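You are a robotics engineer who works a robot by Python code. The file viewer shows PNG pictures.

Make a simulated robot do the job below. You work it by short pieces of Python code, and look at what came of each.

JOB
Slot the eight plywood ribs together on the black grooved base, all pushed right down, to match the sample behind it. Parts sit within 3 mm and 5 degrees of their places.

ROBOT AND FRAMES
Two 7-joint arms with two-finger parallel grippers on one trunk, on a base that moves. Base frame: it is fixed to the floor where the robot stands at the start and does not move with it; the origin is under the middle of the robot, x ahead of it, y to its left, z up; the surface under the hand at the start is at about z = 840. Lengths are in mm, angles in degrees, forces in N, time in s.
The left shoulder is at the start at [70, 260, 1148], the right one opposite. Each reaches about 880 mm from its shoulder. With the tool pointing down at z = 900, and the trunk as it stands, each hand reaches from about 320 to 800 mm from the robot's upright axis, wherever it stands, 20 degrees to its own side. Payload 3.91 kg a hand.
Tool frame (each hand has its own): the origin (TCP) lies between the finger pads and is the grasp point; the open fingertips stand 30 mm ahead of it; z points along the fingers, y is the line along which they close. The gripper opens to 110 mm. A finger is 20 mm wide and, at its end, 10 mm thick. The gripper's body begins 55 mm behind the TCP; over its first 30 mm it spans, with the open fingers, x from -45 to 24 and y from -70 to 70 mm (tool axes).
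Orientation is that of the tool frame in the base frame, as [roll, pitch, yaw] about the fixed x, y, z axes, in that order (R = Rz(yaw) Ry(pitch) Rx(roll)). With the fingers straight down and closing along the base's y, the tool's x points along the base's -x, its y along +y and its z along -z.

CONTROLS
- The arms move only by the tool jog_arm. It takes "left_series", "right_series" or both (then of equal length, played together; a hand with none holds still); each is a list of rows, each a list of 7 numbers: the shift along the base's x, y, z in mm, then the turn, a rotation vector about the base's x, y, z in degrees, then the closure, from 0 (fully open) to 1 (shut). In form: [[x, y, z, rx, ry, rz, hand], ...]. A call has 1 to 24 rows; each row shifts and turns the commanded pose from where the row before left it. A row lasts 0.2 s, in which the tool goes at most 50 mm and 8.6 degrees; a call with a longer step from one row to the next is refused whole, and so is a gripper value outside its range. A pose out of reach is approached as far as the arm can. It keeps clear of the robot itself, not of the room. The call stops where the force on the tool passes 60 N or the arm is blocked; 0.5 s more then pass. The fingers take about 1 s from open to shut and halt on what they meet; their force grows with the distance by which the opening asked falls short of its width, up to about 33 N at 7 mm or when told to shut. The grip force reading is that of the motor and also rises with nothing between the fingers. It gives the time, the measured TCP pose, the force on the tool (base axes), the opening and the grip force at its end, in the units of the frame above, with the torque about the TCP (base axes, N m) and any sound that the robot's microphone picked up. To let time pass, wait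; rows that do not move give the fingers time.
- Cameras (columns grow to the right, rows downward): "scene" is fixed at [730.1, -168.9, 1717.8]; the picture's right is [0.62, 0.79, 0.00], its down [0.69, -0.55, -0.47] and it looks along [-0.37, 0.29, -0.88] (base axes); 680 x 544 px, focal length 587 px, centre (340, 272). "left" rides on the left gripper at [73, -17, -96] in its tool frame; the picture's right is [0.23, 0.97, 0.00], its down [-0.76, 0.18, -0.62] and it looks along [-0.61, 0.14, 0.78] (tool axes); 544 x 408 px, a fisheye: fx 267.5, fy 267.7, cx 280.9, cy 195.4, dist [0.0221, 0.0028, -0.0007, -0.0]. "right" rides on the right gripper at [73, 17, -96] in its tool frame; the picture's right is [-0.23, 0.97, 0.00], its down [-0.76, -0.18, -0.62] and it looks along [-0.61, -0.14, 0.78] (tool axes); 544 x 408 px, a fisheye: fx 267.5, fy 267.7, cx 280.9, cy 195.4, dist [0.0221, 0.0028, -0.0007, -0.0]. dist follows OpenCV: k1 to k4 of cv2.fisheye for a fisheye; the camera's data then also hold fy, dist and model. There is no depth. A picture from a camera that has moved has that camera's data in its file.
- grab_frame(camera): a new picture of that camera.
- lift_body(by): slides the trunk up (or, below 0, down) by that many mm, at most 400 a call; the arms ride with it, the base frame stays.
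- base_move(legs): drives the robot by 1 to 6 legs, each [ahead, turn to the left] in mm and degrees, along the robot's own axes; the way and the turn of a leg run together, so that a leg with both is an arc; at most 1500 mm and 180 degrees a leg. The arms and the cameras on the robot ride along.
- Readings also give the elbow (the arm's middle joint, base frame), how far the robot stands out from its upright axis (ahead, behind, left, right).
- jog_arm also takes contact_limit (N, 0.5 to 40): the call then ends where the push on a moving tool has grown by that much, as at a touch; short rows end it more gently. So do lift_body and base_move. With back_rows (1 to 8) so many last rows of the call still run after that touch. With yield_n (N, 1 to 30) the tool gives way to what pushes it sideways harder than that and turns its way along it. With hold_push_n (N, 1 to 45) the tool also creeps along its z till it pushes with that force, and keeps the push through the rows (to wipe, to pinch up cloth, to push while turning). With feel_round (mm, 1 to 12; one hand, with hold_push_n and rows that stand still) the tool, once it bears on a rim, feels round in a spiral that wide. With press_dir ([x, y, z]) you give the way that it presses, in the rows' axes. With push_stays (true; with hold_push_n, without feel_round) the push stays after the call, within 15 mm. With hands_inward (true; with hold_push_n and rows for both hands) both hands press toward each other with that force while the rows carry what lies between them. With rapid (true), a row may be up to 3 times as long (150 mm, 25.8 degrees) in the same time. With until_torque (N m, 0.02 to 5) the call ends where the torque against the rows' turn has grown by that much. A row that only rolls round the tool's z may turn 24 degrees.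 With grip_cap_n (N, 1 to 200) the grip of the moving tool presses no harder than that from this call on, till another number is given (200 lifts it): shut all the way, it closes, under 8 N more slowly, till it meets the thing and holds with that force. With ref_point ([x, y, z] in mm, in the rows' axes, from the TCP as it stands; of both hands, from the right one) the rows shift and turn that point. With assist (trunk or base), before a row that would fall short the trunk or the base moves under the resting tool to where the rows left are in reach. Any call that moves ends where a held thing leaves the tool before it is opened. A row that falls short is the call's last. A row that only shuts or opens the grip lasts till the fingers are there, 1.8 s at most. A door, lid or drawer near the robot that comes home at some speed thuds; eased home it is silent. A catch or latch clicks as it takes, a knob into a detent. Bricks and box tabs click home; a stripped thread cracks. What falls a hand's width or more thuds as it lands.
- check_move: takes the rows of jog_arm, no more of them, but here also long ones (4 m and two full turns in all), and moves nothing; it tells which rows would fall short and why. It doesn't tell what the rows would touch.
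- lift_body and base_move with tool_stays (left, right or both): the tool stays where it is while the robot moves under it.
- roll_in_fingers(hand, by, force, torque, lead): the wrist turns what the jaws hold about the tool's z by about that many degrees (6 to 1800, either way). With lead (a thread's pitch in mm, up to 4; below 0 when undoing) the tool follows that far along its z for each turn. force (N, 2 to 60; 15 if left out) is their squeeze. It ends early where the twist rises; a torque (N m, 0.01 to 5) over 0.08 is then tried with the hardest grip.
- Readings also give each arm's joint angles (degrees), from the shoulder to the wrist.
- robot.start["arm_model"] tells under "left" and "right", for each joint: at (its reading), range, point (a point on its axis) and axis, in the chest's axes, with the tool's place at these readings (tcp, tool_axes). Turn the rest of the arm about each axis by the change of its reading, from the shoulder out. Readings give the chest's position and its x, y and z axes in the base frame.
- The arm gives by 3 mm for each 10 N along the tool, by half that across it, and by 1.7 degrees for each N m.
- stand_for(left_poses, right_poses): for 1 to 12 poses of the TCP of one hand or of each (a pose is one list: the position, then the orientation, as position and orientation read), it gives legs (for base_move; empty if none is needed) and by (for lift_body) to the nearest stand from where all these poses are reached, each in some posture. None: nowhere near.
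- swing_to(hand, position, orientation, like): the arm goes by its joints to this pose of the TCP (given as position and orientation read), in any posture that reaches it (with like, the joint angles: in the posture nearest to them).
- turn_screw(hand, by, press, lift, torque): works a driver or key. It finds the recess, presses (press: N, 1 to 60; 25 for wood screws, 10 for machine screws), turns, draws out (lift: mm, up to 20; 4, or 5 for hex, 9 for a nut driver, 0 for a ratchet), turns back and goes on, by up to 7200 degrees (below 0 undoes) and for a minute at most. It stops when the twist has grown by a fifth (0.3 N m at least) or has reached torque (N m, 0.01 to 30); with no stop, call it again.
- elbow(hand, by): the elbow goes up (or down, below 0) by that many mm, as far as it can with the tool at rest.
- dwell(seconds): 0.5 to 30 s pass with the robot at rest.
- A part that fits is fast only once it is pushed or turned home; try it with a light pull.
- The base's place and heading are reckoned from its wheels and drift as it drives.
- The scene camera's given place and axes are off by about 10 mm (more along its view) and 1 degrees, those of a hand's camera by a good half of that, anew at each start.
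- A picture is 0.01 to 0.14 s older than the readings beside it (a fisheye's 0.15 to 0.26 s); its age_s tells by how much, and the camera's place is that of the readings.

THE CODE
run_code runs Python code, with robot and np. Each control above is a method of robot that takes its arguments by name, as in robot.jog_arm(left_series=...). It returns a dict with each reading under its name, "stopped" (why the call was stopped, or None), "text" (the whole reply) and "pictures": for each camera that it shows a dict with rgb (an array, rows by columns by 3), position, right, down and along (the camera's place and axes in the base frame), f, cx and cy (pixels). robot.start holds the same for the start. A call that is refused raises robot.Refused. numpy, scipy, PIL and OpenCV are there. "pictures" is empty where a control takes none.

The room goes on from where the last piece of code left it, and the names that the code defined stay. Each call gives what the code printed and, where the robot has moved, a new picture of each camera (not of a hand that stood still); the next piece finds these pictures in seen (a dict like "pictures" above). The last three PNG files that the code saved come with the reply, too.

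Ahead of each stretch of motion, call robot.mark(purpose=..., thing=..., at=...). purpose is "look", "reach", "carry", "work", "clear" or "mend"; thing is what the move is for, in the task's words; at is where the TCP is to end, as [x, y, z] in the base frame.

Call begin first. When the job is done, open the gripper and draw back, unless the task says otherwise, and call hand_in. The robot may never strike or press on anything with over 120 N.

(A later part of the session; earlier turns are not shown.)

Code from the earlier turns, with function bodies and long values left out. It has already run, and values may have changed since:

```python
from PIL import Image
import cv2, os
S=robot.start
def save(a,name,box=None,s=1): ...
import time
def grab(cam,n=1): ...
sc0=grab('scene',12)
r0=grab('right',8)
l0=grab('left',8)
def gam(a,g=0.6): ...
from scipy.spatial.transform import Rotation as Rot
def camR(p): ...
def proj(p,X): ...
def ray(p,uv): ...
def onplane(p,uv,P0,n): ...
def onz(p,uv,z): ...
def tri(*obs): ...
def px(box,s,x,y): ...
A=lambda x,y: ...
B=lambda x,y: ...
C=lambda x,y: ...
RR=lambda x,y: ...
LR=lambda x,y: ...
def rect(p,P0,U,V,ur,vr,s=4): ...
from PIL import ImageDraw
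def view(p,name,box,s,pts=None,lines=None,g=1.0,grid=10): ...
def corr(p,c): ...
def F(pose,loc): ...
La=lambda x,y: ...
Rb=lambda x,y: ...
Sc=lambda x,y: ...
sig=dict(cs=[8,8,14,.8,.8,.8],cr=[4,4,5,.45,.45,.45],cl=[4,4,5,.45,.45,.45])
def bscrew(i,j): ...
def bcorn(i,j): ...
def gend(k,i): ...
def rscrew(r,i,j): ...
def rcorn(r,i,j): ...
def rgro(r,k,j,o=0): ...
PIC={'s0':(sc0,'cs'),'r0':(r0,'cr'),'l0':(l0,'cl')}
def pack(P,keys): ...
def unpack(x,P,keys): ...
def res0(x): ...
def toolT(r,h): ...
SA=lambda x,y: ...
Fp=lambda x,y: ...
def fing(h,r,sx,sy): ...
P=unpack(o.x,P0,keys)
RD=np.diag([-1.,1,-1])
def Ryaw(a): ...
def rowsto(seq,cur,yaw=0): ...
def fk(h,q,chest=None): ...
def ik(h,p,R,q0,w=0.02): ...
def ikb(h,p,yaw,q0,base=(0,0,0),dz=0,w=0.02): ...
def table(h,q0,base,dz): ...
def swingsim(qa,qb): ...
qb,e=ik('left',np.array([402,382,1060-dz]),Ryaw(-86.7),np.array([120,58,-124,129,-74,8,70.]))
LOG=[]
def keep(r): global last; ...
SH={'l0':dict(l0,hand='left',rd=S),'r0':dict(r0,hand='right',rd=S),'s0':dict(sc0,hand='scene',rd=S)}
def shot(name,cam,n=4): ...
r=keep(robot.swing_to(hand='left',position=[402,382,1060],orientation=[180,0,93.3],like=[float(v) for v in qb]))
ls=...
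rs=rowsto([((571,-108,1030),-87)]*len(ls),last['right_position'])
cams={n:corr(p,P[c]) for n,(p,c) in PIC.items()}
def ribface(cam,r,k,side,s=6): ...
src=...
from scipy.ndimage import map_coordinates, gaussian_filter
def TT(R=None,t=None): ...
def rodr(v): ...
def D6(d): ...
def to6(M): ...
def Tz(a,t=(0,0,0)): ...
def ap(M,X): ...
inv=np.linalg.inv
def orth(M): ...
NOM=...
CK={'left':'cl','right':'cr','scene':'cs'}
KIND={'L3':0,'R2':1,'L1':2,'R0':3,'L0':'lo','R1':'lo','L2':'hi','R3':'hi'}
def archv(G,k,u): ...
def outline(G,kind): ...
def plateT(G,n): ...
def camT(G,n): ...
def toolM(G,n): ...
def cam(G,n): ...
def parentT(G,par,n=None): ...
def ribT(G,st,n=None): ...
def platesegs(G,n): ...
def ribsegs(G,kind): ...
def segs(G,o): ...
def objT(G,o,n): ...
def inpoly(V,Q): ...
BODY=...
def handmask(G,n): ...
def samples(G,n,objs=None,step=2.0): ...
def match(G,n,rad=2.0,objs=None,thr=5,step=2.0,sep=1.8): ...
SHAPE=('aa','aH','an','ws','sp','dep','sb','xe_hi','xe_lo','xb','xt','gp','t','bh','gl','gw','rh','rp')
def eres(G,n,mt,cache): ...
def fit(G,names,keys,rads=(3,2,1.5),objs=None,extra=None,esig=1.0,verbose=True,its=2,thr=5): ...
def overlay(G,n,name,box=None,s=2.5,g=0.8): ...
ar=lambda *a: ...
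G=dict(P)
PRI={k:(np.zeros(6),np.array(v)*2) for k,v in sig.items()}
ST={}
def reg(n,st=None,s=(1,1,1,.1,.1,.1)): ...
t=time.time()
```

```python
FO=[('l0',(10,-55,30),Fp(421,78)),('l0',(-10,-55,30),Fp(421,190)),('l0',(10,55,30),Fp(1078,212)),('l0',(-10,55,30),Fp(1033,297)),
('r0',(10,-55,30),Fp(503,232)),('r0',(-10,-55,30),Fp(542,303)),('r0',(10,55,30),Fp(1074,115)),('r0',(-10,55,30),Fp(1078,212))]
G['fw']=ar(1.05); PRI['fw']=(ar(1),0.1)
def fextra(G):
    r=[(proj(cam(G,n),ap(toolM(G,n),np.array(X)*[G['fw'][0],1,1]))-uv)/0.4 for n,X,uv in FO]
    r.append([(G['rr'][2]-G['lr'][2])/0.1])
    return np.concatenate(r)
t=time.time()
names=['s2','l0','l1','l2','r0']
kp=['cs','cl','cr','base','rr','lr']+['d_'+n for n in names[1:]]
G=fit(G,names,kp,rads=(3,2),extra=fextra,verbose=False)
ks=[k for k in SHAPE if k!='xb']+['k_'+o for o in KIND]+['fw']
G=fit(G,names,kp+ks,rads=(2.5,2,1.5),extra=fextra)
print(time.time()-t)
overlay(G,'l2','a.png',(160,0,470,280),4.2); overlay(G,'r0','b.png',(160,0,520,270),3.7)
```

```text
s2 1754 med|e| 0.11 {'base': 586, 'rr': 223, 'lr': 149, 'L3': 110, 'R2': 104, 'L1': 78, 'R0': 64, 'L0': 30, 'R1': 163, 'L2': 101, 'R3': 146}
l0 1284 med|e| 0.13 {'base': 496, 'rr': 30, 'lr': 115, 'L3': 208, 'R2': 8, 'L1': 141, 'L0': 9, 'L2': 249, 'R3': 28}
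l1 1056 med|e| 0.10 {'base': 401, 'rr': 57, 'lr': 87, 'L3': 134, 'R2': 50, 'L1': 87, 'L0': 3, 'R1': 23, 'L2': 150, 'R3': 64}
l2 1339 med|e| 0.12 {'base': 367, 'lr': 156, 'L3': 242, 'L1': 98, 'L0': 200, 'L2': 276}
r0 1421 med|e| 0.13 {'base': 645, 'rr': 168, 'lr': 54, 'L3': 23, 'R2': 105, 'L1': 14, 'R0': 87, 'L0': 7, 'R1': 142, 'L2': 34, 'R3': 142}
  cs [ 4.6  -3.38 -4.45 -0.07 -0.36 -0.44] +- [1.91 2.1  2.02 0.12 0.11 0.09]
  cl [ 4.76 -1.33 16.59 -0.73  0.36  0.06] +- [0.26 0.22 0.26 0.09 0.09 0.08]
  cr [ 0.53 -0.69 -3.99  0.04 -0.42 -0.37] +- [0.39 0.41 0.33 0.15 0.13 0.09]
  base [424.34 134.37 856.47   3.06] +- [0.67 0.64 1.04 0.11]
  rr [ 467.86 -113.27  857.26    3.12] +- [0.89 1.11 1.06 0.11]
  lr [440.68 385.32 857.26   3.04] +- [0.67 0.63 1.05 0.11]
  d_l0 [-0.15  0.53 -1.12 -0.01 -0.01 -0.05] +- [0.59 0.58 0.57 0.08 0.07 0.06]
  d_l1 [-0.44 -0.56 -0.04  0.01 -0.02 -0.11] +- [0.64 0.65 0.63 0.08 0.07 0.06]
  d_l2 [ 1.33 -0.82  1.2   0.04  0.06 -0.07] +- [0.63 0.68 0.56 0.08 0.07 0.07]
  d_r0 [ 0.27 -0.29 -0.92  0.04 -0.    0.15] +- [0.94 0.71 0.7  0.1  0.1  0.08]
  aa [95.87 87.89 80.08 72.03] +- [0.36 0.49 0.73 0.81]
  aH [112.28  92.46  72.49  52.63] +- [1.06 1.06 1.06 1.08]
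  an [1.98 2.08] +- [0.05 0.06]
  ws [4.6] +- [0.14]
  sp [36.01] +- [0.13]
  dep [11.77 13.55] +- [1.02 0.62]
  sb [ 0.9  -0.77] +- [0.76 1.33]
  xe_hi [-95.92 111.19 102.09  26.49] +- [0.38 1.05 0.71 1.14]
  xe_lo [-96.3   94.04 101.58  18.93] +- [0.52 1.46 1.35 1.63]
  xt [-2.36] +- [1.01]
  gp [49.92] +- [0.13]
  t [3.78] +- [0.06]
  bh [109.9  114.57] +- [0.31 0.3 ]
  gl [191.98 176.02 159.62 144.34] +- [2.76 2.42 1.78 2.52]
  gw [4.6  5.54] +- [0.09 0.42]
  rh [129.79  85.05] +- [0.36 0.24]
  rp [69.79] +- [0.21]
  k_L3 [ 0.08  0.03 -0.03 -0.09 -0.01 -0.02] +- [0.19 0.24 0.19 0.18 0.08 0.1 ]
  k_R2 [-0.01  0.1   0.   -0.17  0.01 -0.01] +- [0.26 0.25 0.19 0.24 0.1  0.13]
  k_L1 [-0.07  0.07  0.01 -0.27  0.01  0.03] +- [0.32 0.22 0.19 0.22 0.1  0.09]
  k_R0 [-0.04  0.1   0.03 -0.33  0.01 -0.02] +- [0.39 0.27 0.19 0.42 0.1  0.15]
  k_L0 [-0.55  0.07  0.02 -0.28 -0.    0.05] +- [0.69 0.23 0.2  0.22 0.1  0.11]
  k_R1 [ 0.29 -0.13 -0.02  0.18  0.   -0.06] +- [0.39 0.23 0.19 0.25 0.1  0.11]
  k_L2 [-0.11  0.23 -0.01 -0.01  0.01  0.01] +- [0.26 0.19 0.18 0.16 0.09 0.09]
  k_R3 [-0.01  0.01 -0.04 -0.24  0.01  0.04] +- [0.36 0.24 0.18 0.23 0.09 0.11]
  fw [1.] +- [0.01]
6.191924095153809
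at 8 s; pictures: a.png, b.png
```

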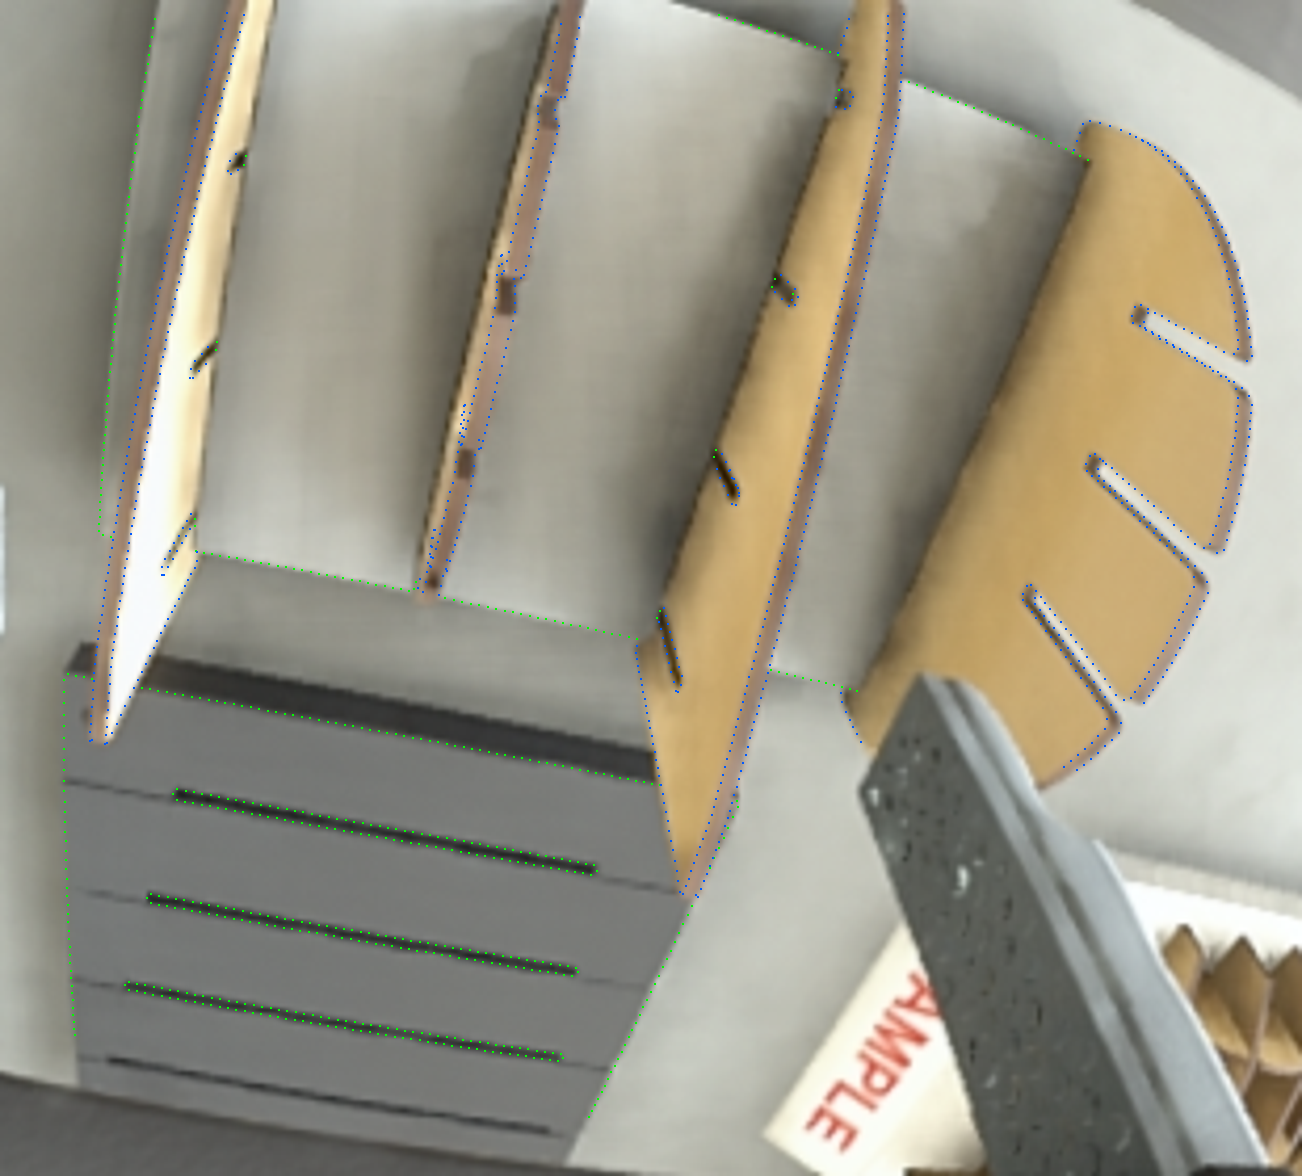

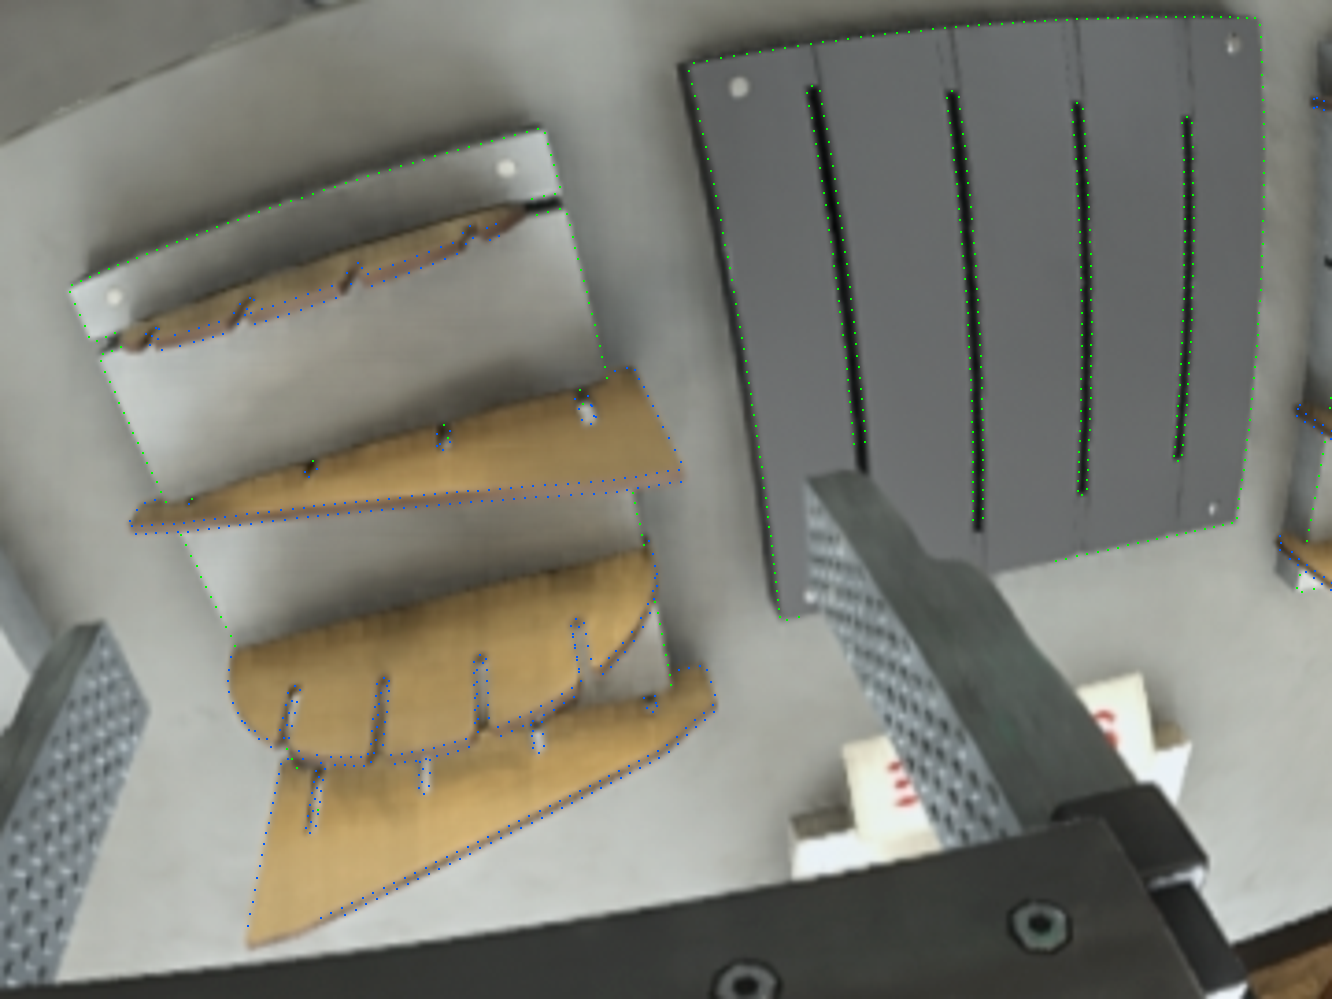

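```python
G.update(aa=ar(96,88,80,72),sp=ar(36),gp=ar(50),rp=ar(70),an=ar(2,2),aH=ar(110,90,70,50),xt=ar(0),dep=ar(14,13.5),gl=ar(192.6,176.6,160.6,144.6),sb=ar(0,0.5))
PRI['dep']=(ar(14,14),3); PRI['aH']=(ar(110,90,70,50),3); PRI['xt']=(ar(0),2)
for o in KIND: PRI['k_'+o]=(np.zeros(6),[.15,.1,.05,.2,.03,.05])
_f=fextra
def fextra2(G): return np.r_[_f(G),(G['rr'][3]-G['base'][3])/.02,(G['lr'][3]-G['base'][3])/.02]
ks=['aH','ws','dep','sb','xe_hi','xe_lo','xt','t','bh','gw','rh']+['k_'+o for o in KIND]
G=fit(G,names,kp+ks,rads=(2.5,2,1.5),extra=fextra2,verbose=False)
for k in kp+ks[:11]: print(k,G[k])
def showT(M): return np.r_[M[:3,3],np.degrees(Rot.from_matrix(M[:3,:3]@RD.T).as_euler('zxy'))[[1,2,0]]]
YAW=G['base'][3]
def ease(n):
    s=np.arange(n+1)/n; return 0.5-0.5*np.cos(np.pi*s)
def mkrows(Pp,RV,grip):
    Pp=np.asarray(Pp,float); out=[]
    grip=np.broadcast_to(grip,(len(Pp)-1,))
    for i in range(len(Pp)-1):
        rv=np.degrees(Rot.from_matrix(RV[i+1]@RV[i].T).as_rotvec())
        out.append([float(v) for v in(*(Pp[i+1]-Pp[i]),*rv,grip[i])])
    return out
def line(M0,M1,n,grip):
    s=ease(n); rv=np.degrees(Rot.from_matrix(M1[:3,:3]@M0[:3,:3].T).as_rotvec())
    return mkrows([M0[:3,3]+(M1[:3,3]-M0[:3,3])*a for a in s],[rodr(rv*a) for a in s],grip)
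def brief(r,h): print(h,'t',r['time_s'],'stop',r['stopped'],r[h+'_position'],r[h+'_orientation'],'F',r[h+'_wrist_force'],'M',r[h+'_wrist_torque'],'w',r[h+'_grip_width'],r[h+'_finger_force'])
def jog(h,rows,**kw):
    r=keep(robot.jog_arm(**{h+'_series':rows},**kw)); brief(r,h); return r
def graspT(o,v,yaw,u=0):
    M=ribT(G,ST[o]); return TT(Ryaw(YAW+yaw),ap(M,[u,0,v]))
cur=toolM(G,'l2'); tg=graspT('L1',G['aH'][2]-8,-90)
print(showT(cur),showT(tg))
robot.mark(purpose='reach',thing='arched plywood rib in the left rack',at=[float(v) for v in tg[:3,3].round()])
r=jog('left',line(cur,tg,8,0.76))
shot('l3','left'); reg('l3')
G=fit(G,['l3'],['d_l3'],rads=(5,3,2,1.5))
print(showT(toolM(G,'l3')),showT(tg))
overlay(G,'l3','a.png')
```

```text
cs [ 4.98 -2.3  -5.78 -0.02 -0.4  -0.42]
cl [ 4.81 -1.26 16.6  -0.7   0.34  0.04]
cr [ 0.56 -0.69 -4.    0.05 -0.43 -0.37]
base [424.3  134.11 855.89   3.08]
rr [ 467.78 -113.98  856.63    3.08]
lr [440.54 385.47 856.64   3.08]
d_l0 [-0.08  0.48 -0.99 -0.01  0.01 -0.04]
d_l1 [-0.34 -0.42 -0.04  0.01 -0.01 -0.1 ]
d_l2 [ 1.51 -0.99  1.09  0.04  0.04 -0.1 ]
d_r0 [-0.21 -0.34 -1.06  0.04 -0.02  0.15]
aH [109.99  90.08  70.03  50.05]
ws [4.62]
dep [14.5  13.92]
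sb [-0.17 -0.2 ]
xe_hi [-96.13 111.65 102.27  26.67]
xe_lo [-96.33  94.6  101.83  19.07]
xt [0.37]
t [3.79]
bh [110.1  114.76]
gw [4.6  5.84]
rh [130.05  85.2 ]
[ 403.83  382.65 1059.28    0.12   -0.02  -86.62] [405.47 383.57 919.25   0.     0.   -86.92]
left t 10.3 stop None [403.3, 382.5, 920.8] [-179.9, -0.1, 93.2] F [0.1, -0.1, -0.6] M [0.02, -0.03, 0.02] w 26.6 0.1
l3 1129 med|e| 0.17 {'lr': 118, 'L3': 191, 'L1': 266, 'L0': 235, 'L2': 319}
  d_l3 [ 0.8  -0.13  0.94  0.06 -0.1  -0.07] +- [0.08 0.14 0.05 0.05 0.03 0.03]
[405.95 383.22 919.72   0.15   0.2  -86.7 ] [405.47 383.57 919.25   0.     0.   -86.92]
at 10 s; pictures: scene, left, a.png
```

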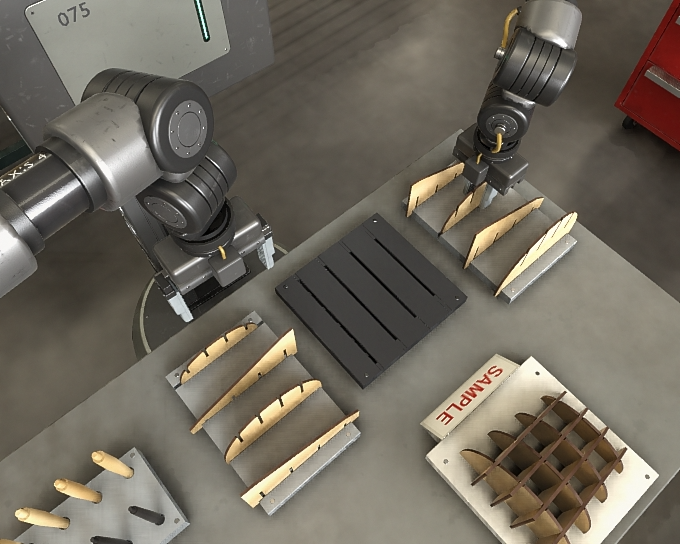

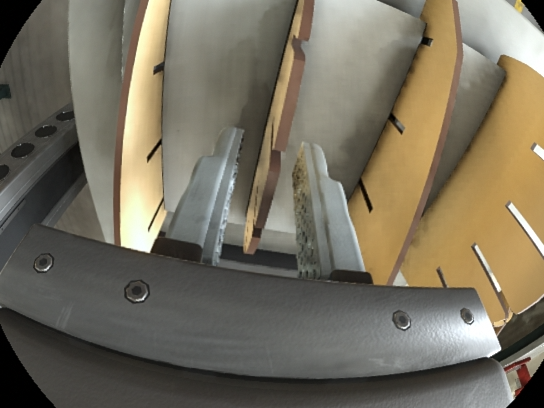

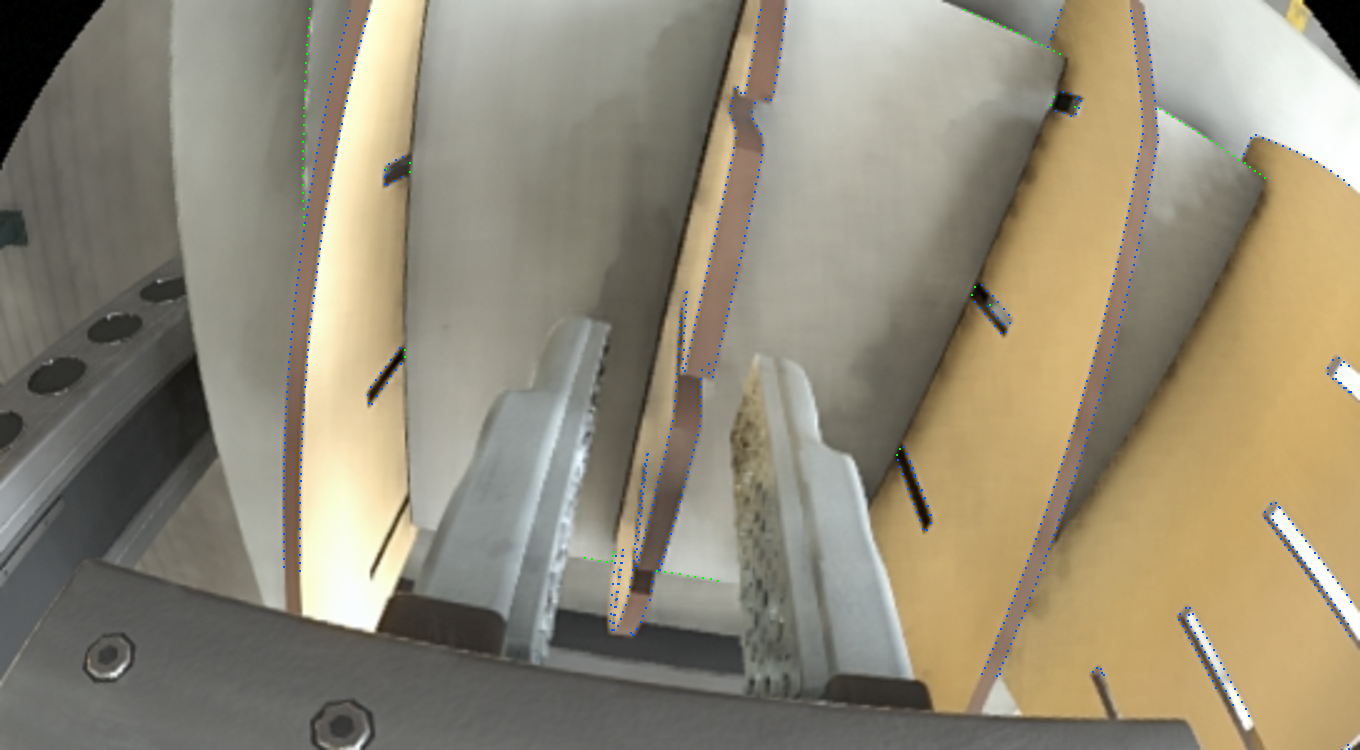

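```python
def fingerlines(G,n):
    p=SH[n]; w=p['rd'][p['hand']+'_grip_width']/2; M=toolM(G,n); c=cam(G,n); L=[]
    for sy in(-1,1):
        pts=np.array([[-10,sy*w,-30],[-10,sy*w,0],[-10,sy*w,30],[10,sy*w,30],[10,sy*w,0],[10,sy*w,-30]])
        L.append(proj(c,ap(M,pts)))
    return L
names=['s2','l0','l1','l2','l3','r0']
kp=['cs','cl','cr','base','rr','lr']+['d_'+n for n in names[1:]]
G=fit(G,names,kp+ks,rads=(2,1.5),extra=fextra2,verbose=False)
for k in kp+ks[:11]: print(k,G[k])
print(showT(toolM(G,'l3')),showT(graspT('L1',62,-90)))
view(SH['l3'],'a.png',(190,100,350,290),6,lines=fingerlines(G,'l3'))
```

```text
cs [ 4.8  -2.63 -5.82 -0.03 -0.39 -0.42]
cl [ 4.91 -1.19 16.62 -0.67  0.31  0.03]
cr [ 0.55 -0.69 -4.03  0.04 -0.43 -0.37]
base [424.13 134.16 856.06   3.08]
rr [ 467.58 -113.94  856.77    3.08]
lr [440.34 385.52 856.78   3.08]
d_l0 [-0.07  0.47 -1.21 -0.02  0.04 -0.02]
d_l1 [-0.26 -0.4  -0.15  0.    0.01 -0.09]
d_l2 [ 1.3  -1.01  0.86  0.02  0.06 -0.09]
d_l3 [ 0.52 -0.1   0.68  0.05 -0.06 -0.05]
d_r0 [-0.2  -0.35 -1.27  0.05 -0.02  0.14]
aH [109.97  90.13  70.15  50.15]
ws [4.66]
dep [14.25 13.57]
sb [-0.29 -0.1 ]
xe_hi [-96.07 111.43 102.28  26.72]
xe_lo [-96.35  94.29 101.71  18.99]
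xt [0.11]
t [3.91]
bh [110.09 114.77]
gw [4.6  6.06]
rh [129.93  85.21]
[405.72 383.28 919.96   0.15   0.15 -86.69] [405.29 383.6  919.46   0.     0.   -86.92]
at 10 s; pictures: a.png
```

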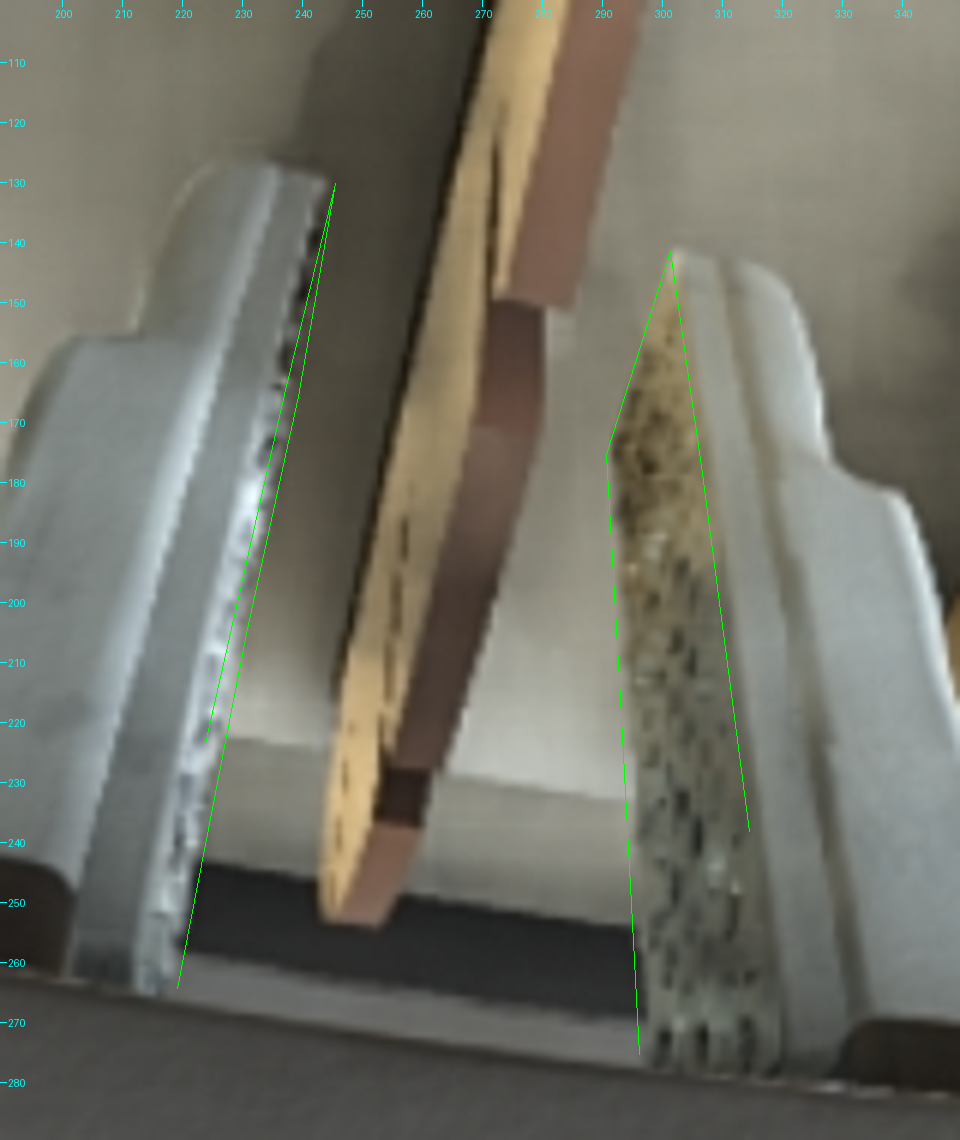

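```python
src2=r'''
def pose6(M): return showT(M)
def M_of(v): return TT(Rot.from_euler('zxy',[v[5],v[3],v[4]],degrees=True).as_matrix()@RD,v[:3])
def path(W,v=38.,wv=8.3,sm=2.6,n=None,vs=None):
    W=np.array(W,float); d=np.diff(W,axis=0); vs=np.full(len(d),v) if vs is None else np.array(vs,float)
    dur=np.maximum(np.maximum(np.linalg.norm(d[:,:3],axis=1)/vs,np.linalg.norm(d[:,3:],axis=1)/wv),1e-3); t=np.r_[0,np.cumsum(dur)]
    tot=t[-1]+sm; n=n or int(np.ceil(tot)); ts=np.linspace(0,tot,n+1); k=np.linspace(0,sm,41)
    Q=np.stack([np.interp(ts[:,None]-k[None],t,W[:,j]).mean(1) for j in range(6)],1)
    return [M_of(q) for q in Q]
def prow(Ms,grip): return mkrows([M[:3,3] for M in Ms],[M[:3,:3] for M in Ms],grip)
def boxpts(x,y,z,st=6):
    g=[np.linspace(a,b,max(2,int(abs(b-a)/st)+1)) for a,b in(x,y,z)]; X=np.stack(np.meshgrid(*g),-1).reshape(-1,3)
    k=np.zeros(len(X),bool)
    for j,(a,b) in enumerate((x,y,z)): k|=(X[:,j]==a)|(X[:,j]==b)
    return X[k]
def handpts(h,w):
    o=[boxpts((-45,24),(-70,70),(-55,-85)),boxpts((45,100),(-40,40),(-72,-110),10)]
    for s in(-1,1): o+=[boxpts((-10,10),(s*w/2,s*(w/2+10)),(30,4),5),boxpts((-10,10),(s*w/2,s*(w/2+16)),(4,-55),5)]
    return np.vstack(o)
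def ribpts(o,st=3):
    V=outline(G,KIND[o]); Q=np.stack(np.meshgrid(np.arange(-105,105,st),np.arange(-15,115,st)),-1).reshape(-1,2); Q=Q[inpoly(V,Q)]
    E=np.vstack([np.linspace(a,b,int(np.linalg.norm(a-b)/st)+2) for a,b in zip(V,np.roll(V,-1,0))]); Q=np.vstack([Q,E])
    return np.c_[Q[:,0],np.zeros(len(Q)),Q[:,1]]
def clear(h,Ms,w,held=None,skip=()):
    from scipy.spatial import cKDTree
    os_=[o for o in ST if ST[o][0][0]!='hand' and o not in skip]; pts=[ap(ribT(G,ST[o]),ribpts(o)) for o in os_]; lab=np.concatenate([[o]*len(p) for o,p in zip(os_,pts)]); tr=cKDTree(np.vstack(pts))
    H=handpts(h,w); out=[]
    if held: H=np.vstack([H,ap(ST[held][0][2]@D6(G[ST[held][1]]),ribpts(held))])
    for a,b in zip(Ms[:-1],Ms[1:]):
        A_,B_=ap(a,H),ap(b,H); d,i=tr.query(np.vstack([A_+(B_-A_)*s for s in(.25,.5,.75,1)])); j=d.argmin(); out.append('%s:%d'%(lab[i[j]],d[j]-2))
    print(len(Ms)-1,'rows',' '.join(out))
cnt={'left':10,'right':10,'scene':10}
def look(h,keys=(),rads=(5,3,2,1.5),objs=None,n=4,verbose=True,s=(1,1,1,.1,.1,.1)):
    global G
    cnt[h]+=1; nm=h[0]+str(cnt[h]); shot(nm,h,n); reg(nm,s=s)
    k=(['d_'+nm] if h!='scene' else [])+list(keys)
    if k: G=fit(G,[nm],k,rads=rads,objs=objs,verbose=verbose)
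    if h!='scene': print(nm,'tool',showT(toolM(G,nm)))
    return nm
def take(o,h,n):
    ST[o]=(('hand',h,inv(toolM(G,n))@ribT(G,ST[o])),'h_'+o); G['h_'+o]=np.zeros(6); PRI['h_'+o]=(np.zeros(6),[.5,.7,.5,.5,.5,.5])
def unw(v,ref): v=np.array(v); v[5]+=360*round((ref-v[5])/360); return v
'''
exec(src2)
r=jog('left',[[0,0,0,0,0,0,1]])
G['g_L1']=np.zeros(6); PRI['g_L1']=(np.zeros(6),[1,1,1,1,1,1]); ST['L1']=(ST['L1'][0],'g_L1')
n=look('left',['g_L1']); overlay(G,n,'a.png')
take('L1','left',n); print(ST['L1'][0][2].round(4).tolist())
cur=unw(showT(toolM(G,n)),-90)
tg=unw(showT(parentT(G,('groove',2,0))@inv(ST['L1'][0][2])),-180); print(cur,tg)
up=lambda v,z:np.r_[v[:2],z,v[3:]]
W=[cur,up(cur,cur[2]+45),cur+[3,-50,115,0,0,0],up(tg,1000),up(tg,tg[2]+14+10)]
Ms=path(W,vs=[22,38,38,25]); clear('left',Ms,4,'L1')
print(robot.check_move(left_series=prow(Ms,1))['text'])
```

```text
left t 11.1 stop None [403.9, 382.8, 919.5] [-179.9, -0.1, 93.2] F [0.2, -0.3, 0.5] M [0.0, 0.01, 0.02] w 3.1 33.7
l11 1059 med|e| 0.11 {'lr': 114, 'L3': 185, 'L1': 136, 'L0': 279, 'L2': 345}
  d_l11 [ 0.8  -0.58  0.39  0.07 -0.01 -0.05] +- [0.18 0.15 0.05 0.05 0.05 0.03]
  g_L1 [-0.03  0.2   0.3   0.25 -0.28  0.11] +- [0.55 0.35 0.84 0.25 0.67 0.22]
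l11 tool [405.66 383.44 919.67   0.18   0.11 -86.66]
[[1.0, 0.0027, -0.0016, -0.02], [0.0027, -1.0, 0.0027, -0.3493], [-0.0016, -0.0027, -1.0, 61.9208], [0.0, 0.0, 0.0, 1.0]]
[405.66 383.44 919.67   0.18   0.11 -86.66] [ 422.91  158.95  917.98   -0.16    0.08 -176.77]
21 rows L2:31 L2:36 L2:49 L2:55 L2:59 L0:66 L2:64 L2:50 L2:36 L2:23 L2:13 L2:5 L2:3 L2:24 L2:49 L2:75 L2:100 L2:104 L2:91 L2:83 L2:81
every row is in reach
at 11 s; pictures: scene, left, a.png
```

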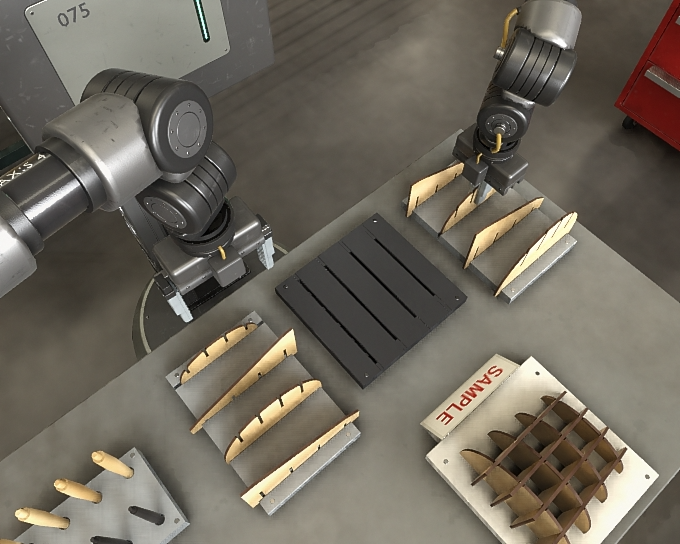

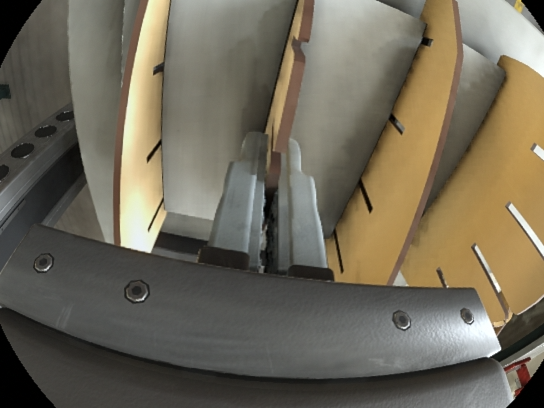

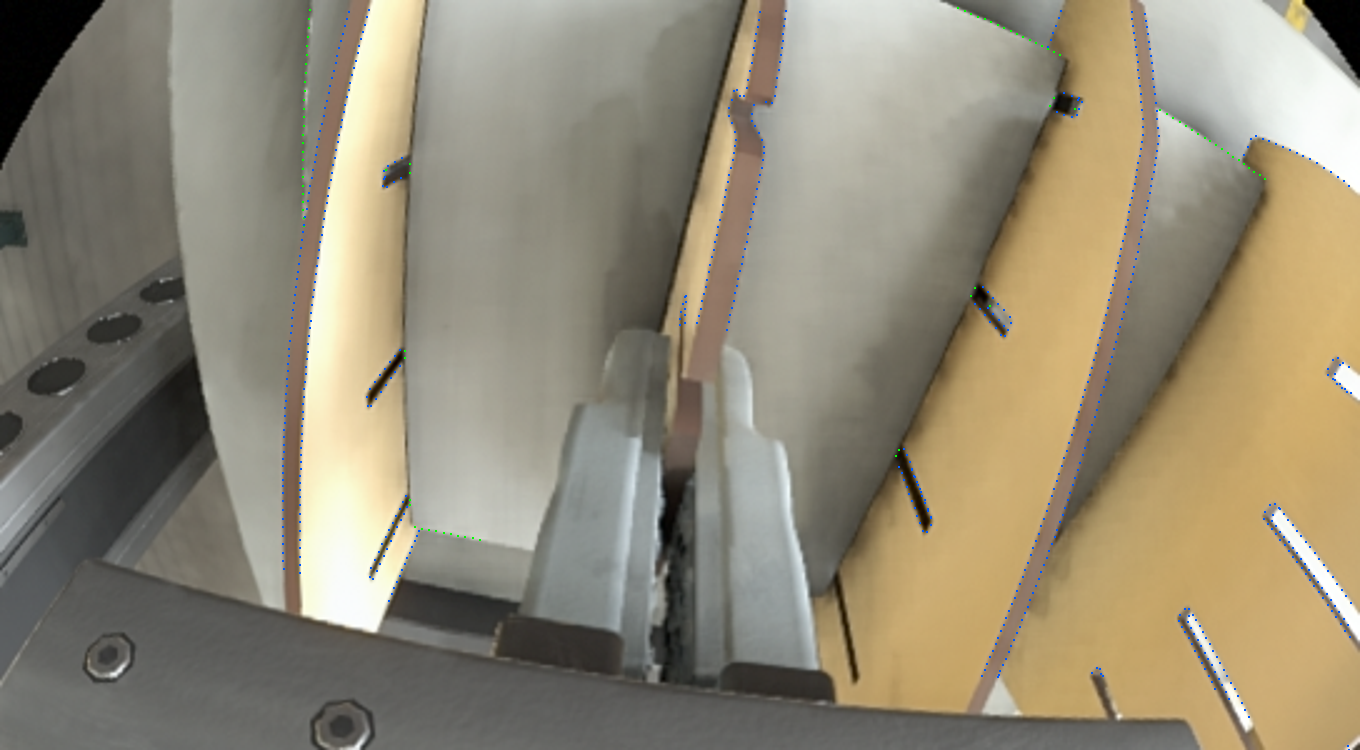

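```python
W=[cur,up(cur,cur[2]+45),cur+[6,-110,122,0,0,-5],up(tg,1020),up(tg,tg[2]+14+8)]
Ms=path(W,vs=[22,40,38,28]); clear('left',Ms,4,'L1')
rows=prow(Ms,1); print(np.array(rows)[:5])
c=robot.check_move(left_series=rows)['text']; print(c)
assert 'every row' in c
robot.mark(purpose='carry',thing='arched plywood rib to its groove in the black base',at=[float(v) for v in tg[:3].round()])
r=jog('left',rows)
n=look('left',['h_L1']); overlay(G,n,'a.png')
print('rib in groove frame',to6(inv(parentT(G,('groove',2,0)))@ribT(G,ST['L1'],n)))
```

```text
22 rows L2:31 L2:36 L2:49 L2:55 L2:57 L2:60 L2:62 L2:54 L2:41 L2:29 L2:18 L2:13 L2:16 L2:33 L2:53 L2:75 L2:96 L2:114 L2:108 L2:91 L2:82 L2:80
[[  0.     0.     4.06   0.     0.     0.     1.  ]
 [  0.     0.    11.67   0.     0.     0.     1.  ]
 [  0.25  -4.61  19.15  -0.     0.    -0.21   1.  ]
 [  0.87 -15.88  21.56  -0.     0.    -0.72   1.  ]
 [  1.48 -27.11  21.88  -0.     0.    -1.23   1.  ]]
every row is in reach
left t 16.0 stop None [420.5, 158.2, 940.9] [179.8, 0.2, 2.7] F [0.0, 0.3, 0.5] M [0.02, 0.03, -0.01] w 3.1 32.8
l12 1735 med|e| 0.15 {'base': 936, 'rr': 101, 'lr': 144, 'R2': 45, 'L1': 190, 'R0': 97, 'L0': 106, 'R1': 114, 'L2': 2}
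  d_l12 [ 2.28 -0.78 -0.74  0.07  0.01 -0.03] +- [0.13 0.15 0.07 0.04 0.03 0.02]
  h_L1 [ 0.07  0.1   0.16  0.   -0.05  0.02] +- [0.32 0.11 0.47 0.07 0.38 0.12]
l12 tool [ 423.24  158.26  940.18   -0.18    0.18 -177.04]
rib in groove frame [ 0.25 -0.63 22.36 -0.02  0.04 -0.26]
at 16 s; pictures: scene, left, a.png
```

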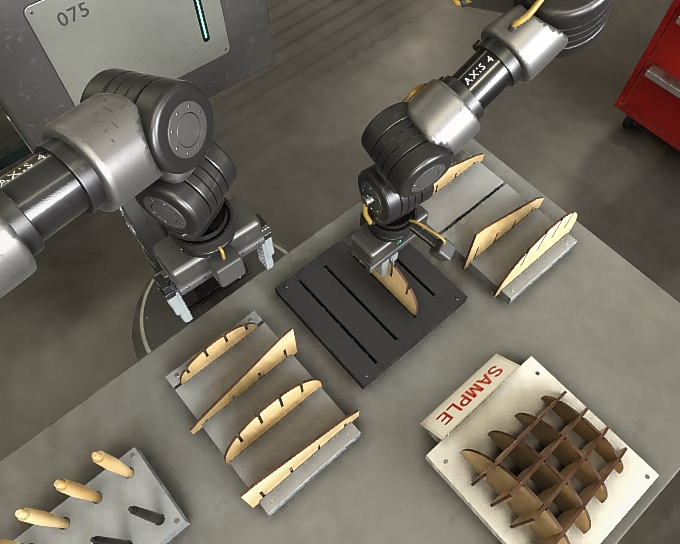

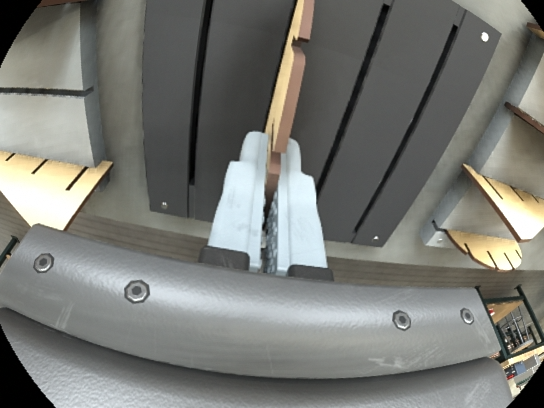

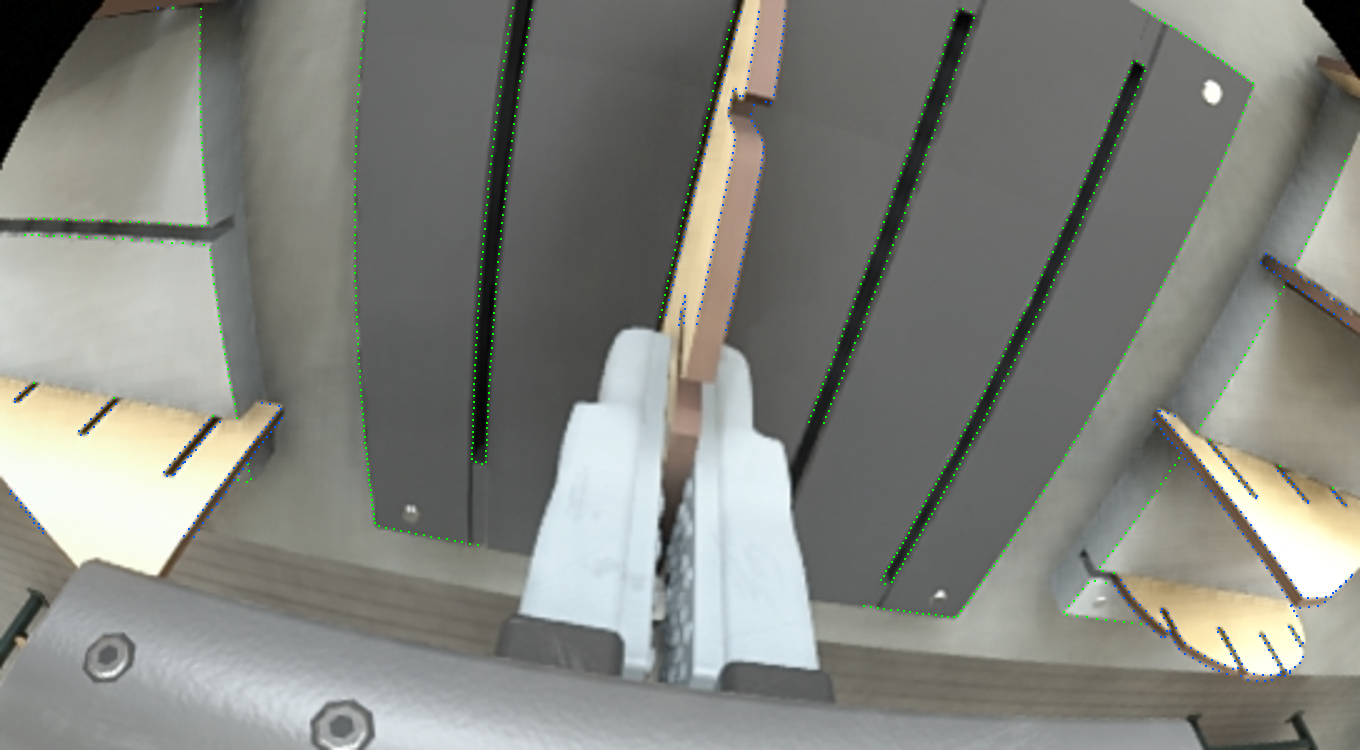

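```python
names=['s2','l0','l1','l2','l3','l12','r0']
kp=['cs','cl','cr','base','rr','lr']+['d_'+n for n in names[1:]]
G=fit(G,names,kp+ks+['gl','h_L1'],rads=(2,1.5),extra=fextra2,verbose=False)
for k in kp+ks[:11]+['gl','h_L1']: print(k,G[k])
print('rib in groove frame',to6(inv(parentT(G,('groove',2,0)))@ribT(G,ST['L1'],'l12')))
def side(h,o,n0,nfr=6):
    cnt[h]+=1; nm=h[0]+str(cnt[h]); shot(nm,h,nfr); st=dict(ST); G['w']=np.zeros(6); PRI['w']=(np.zeros(6),[2,2,2,1,1,1])
    st[o]=(('world',ribT(G,ST[o],n0)),'w'); reg(nm,st); return nm
a=side('right','L1','l12'); b=side('scene','L1','l12')
G=fit(G,[a],['d_'+a],objs=['base','rr','R0','R1','R2','R3'])
overlay(G,a,'a.png',(400,0,544,170),7); overlay(G,b,'b.png',(350,240,450,340),10)
view(SH['l12'],'c.png',(360,0,510,100),8,g=0.6)
```

```text
cs [ 4.42 -2.85 -5.76 -0.01 -0.37 -0.38]
cl [ 5.06 -1.16 16.6  -0.66  0.26  0.03]
cr [ 0.58 -0.59 -4.05  0.08 -0.44 -0.37]
base [423.58 134.5  856.01   3.05]
rr [ 467.06 -113.77  856.87    3.05]
lr [440.11 385.83 856.86   3.04]
d_l0 [ 0.25  0.33 -1.21 -0.02  0.05 -0.  ]
d_l1 [ 0.16 -0.5  -0.11  0.    0.02 -0.07]
d_l2 [ 1.18 -1.28  0.69  0.02  0.06 -0.08]
d_l3 [ 0.33 -0.43  0.46  0.04 -0.06 -0.04]
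d_l12 [ 1.73 -0.52 -0.57  0.05  0.03 -0.03]
d_r0 [-0.11 -0.6  -1.63  0.05 -0.02  0.15]
aH [110.07  90.23  70.26  50.2 ]
ws [4.65]
dep [14.2  13.78]
sb [-0.24 -0.08]
xe_hi [-96.01 111.54 102.34  26.73]
xe_lo [-96.38  94.11 101.82  19.06]
xt [0.13]
t [3.93]
bh [110.22 114.83]
gw [4.54 5.61]
rh [129.93  85.17]
gl [192.31 176.18 160.31 144.58]
h_L1 [ 0.07  0.07  0.14  0.03 -0.05 -0.02]
rib in groove frame [ 0.33 -0.64 22.43 -0.01  0.06 -0.24]
r11 1179 med|e| 0.16 {'base': 521, 'rr': 173, 'R2': 101, 'R0': 97, 'R1': 146, 'R3': 141}
  d_r11 [-0.32 -0.73 -1.57  0.01  0.03  0.11] +- [0.35 0.36 0.21 0.06 0.05 0.03]
at 16 s; pictures: a.png, b.png, c.png
```

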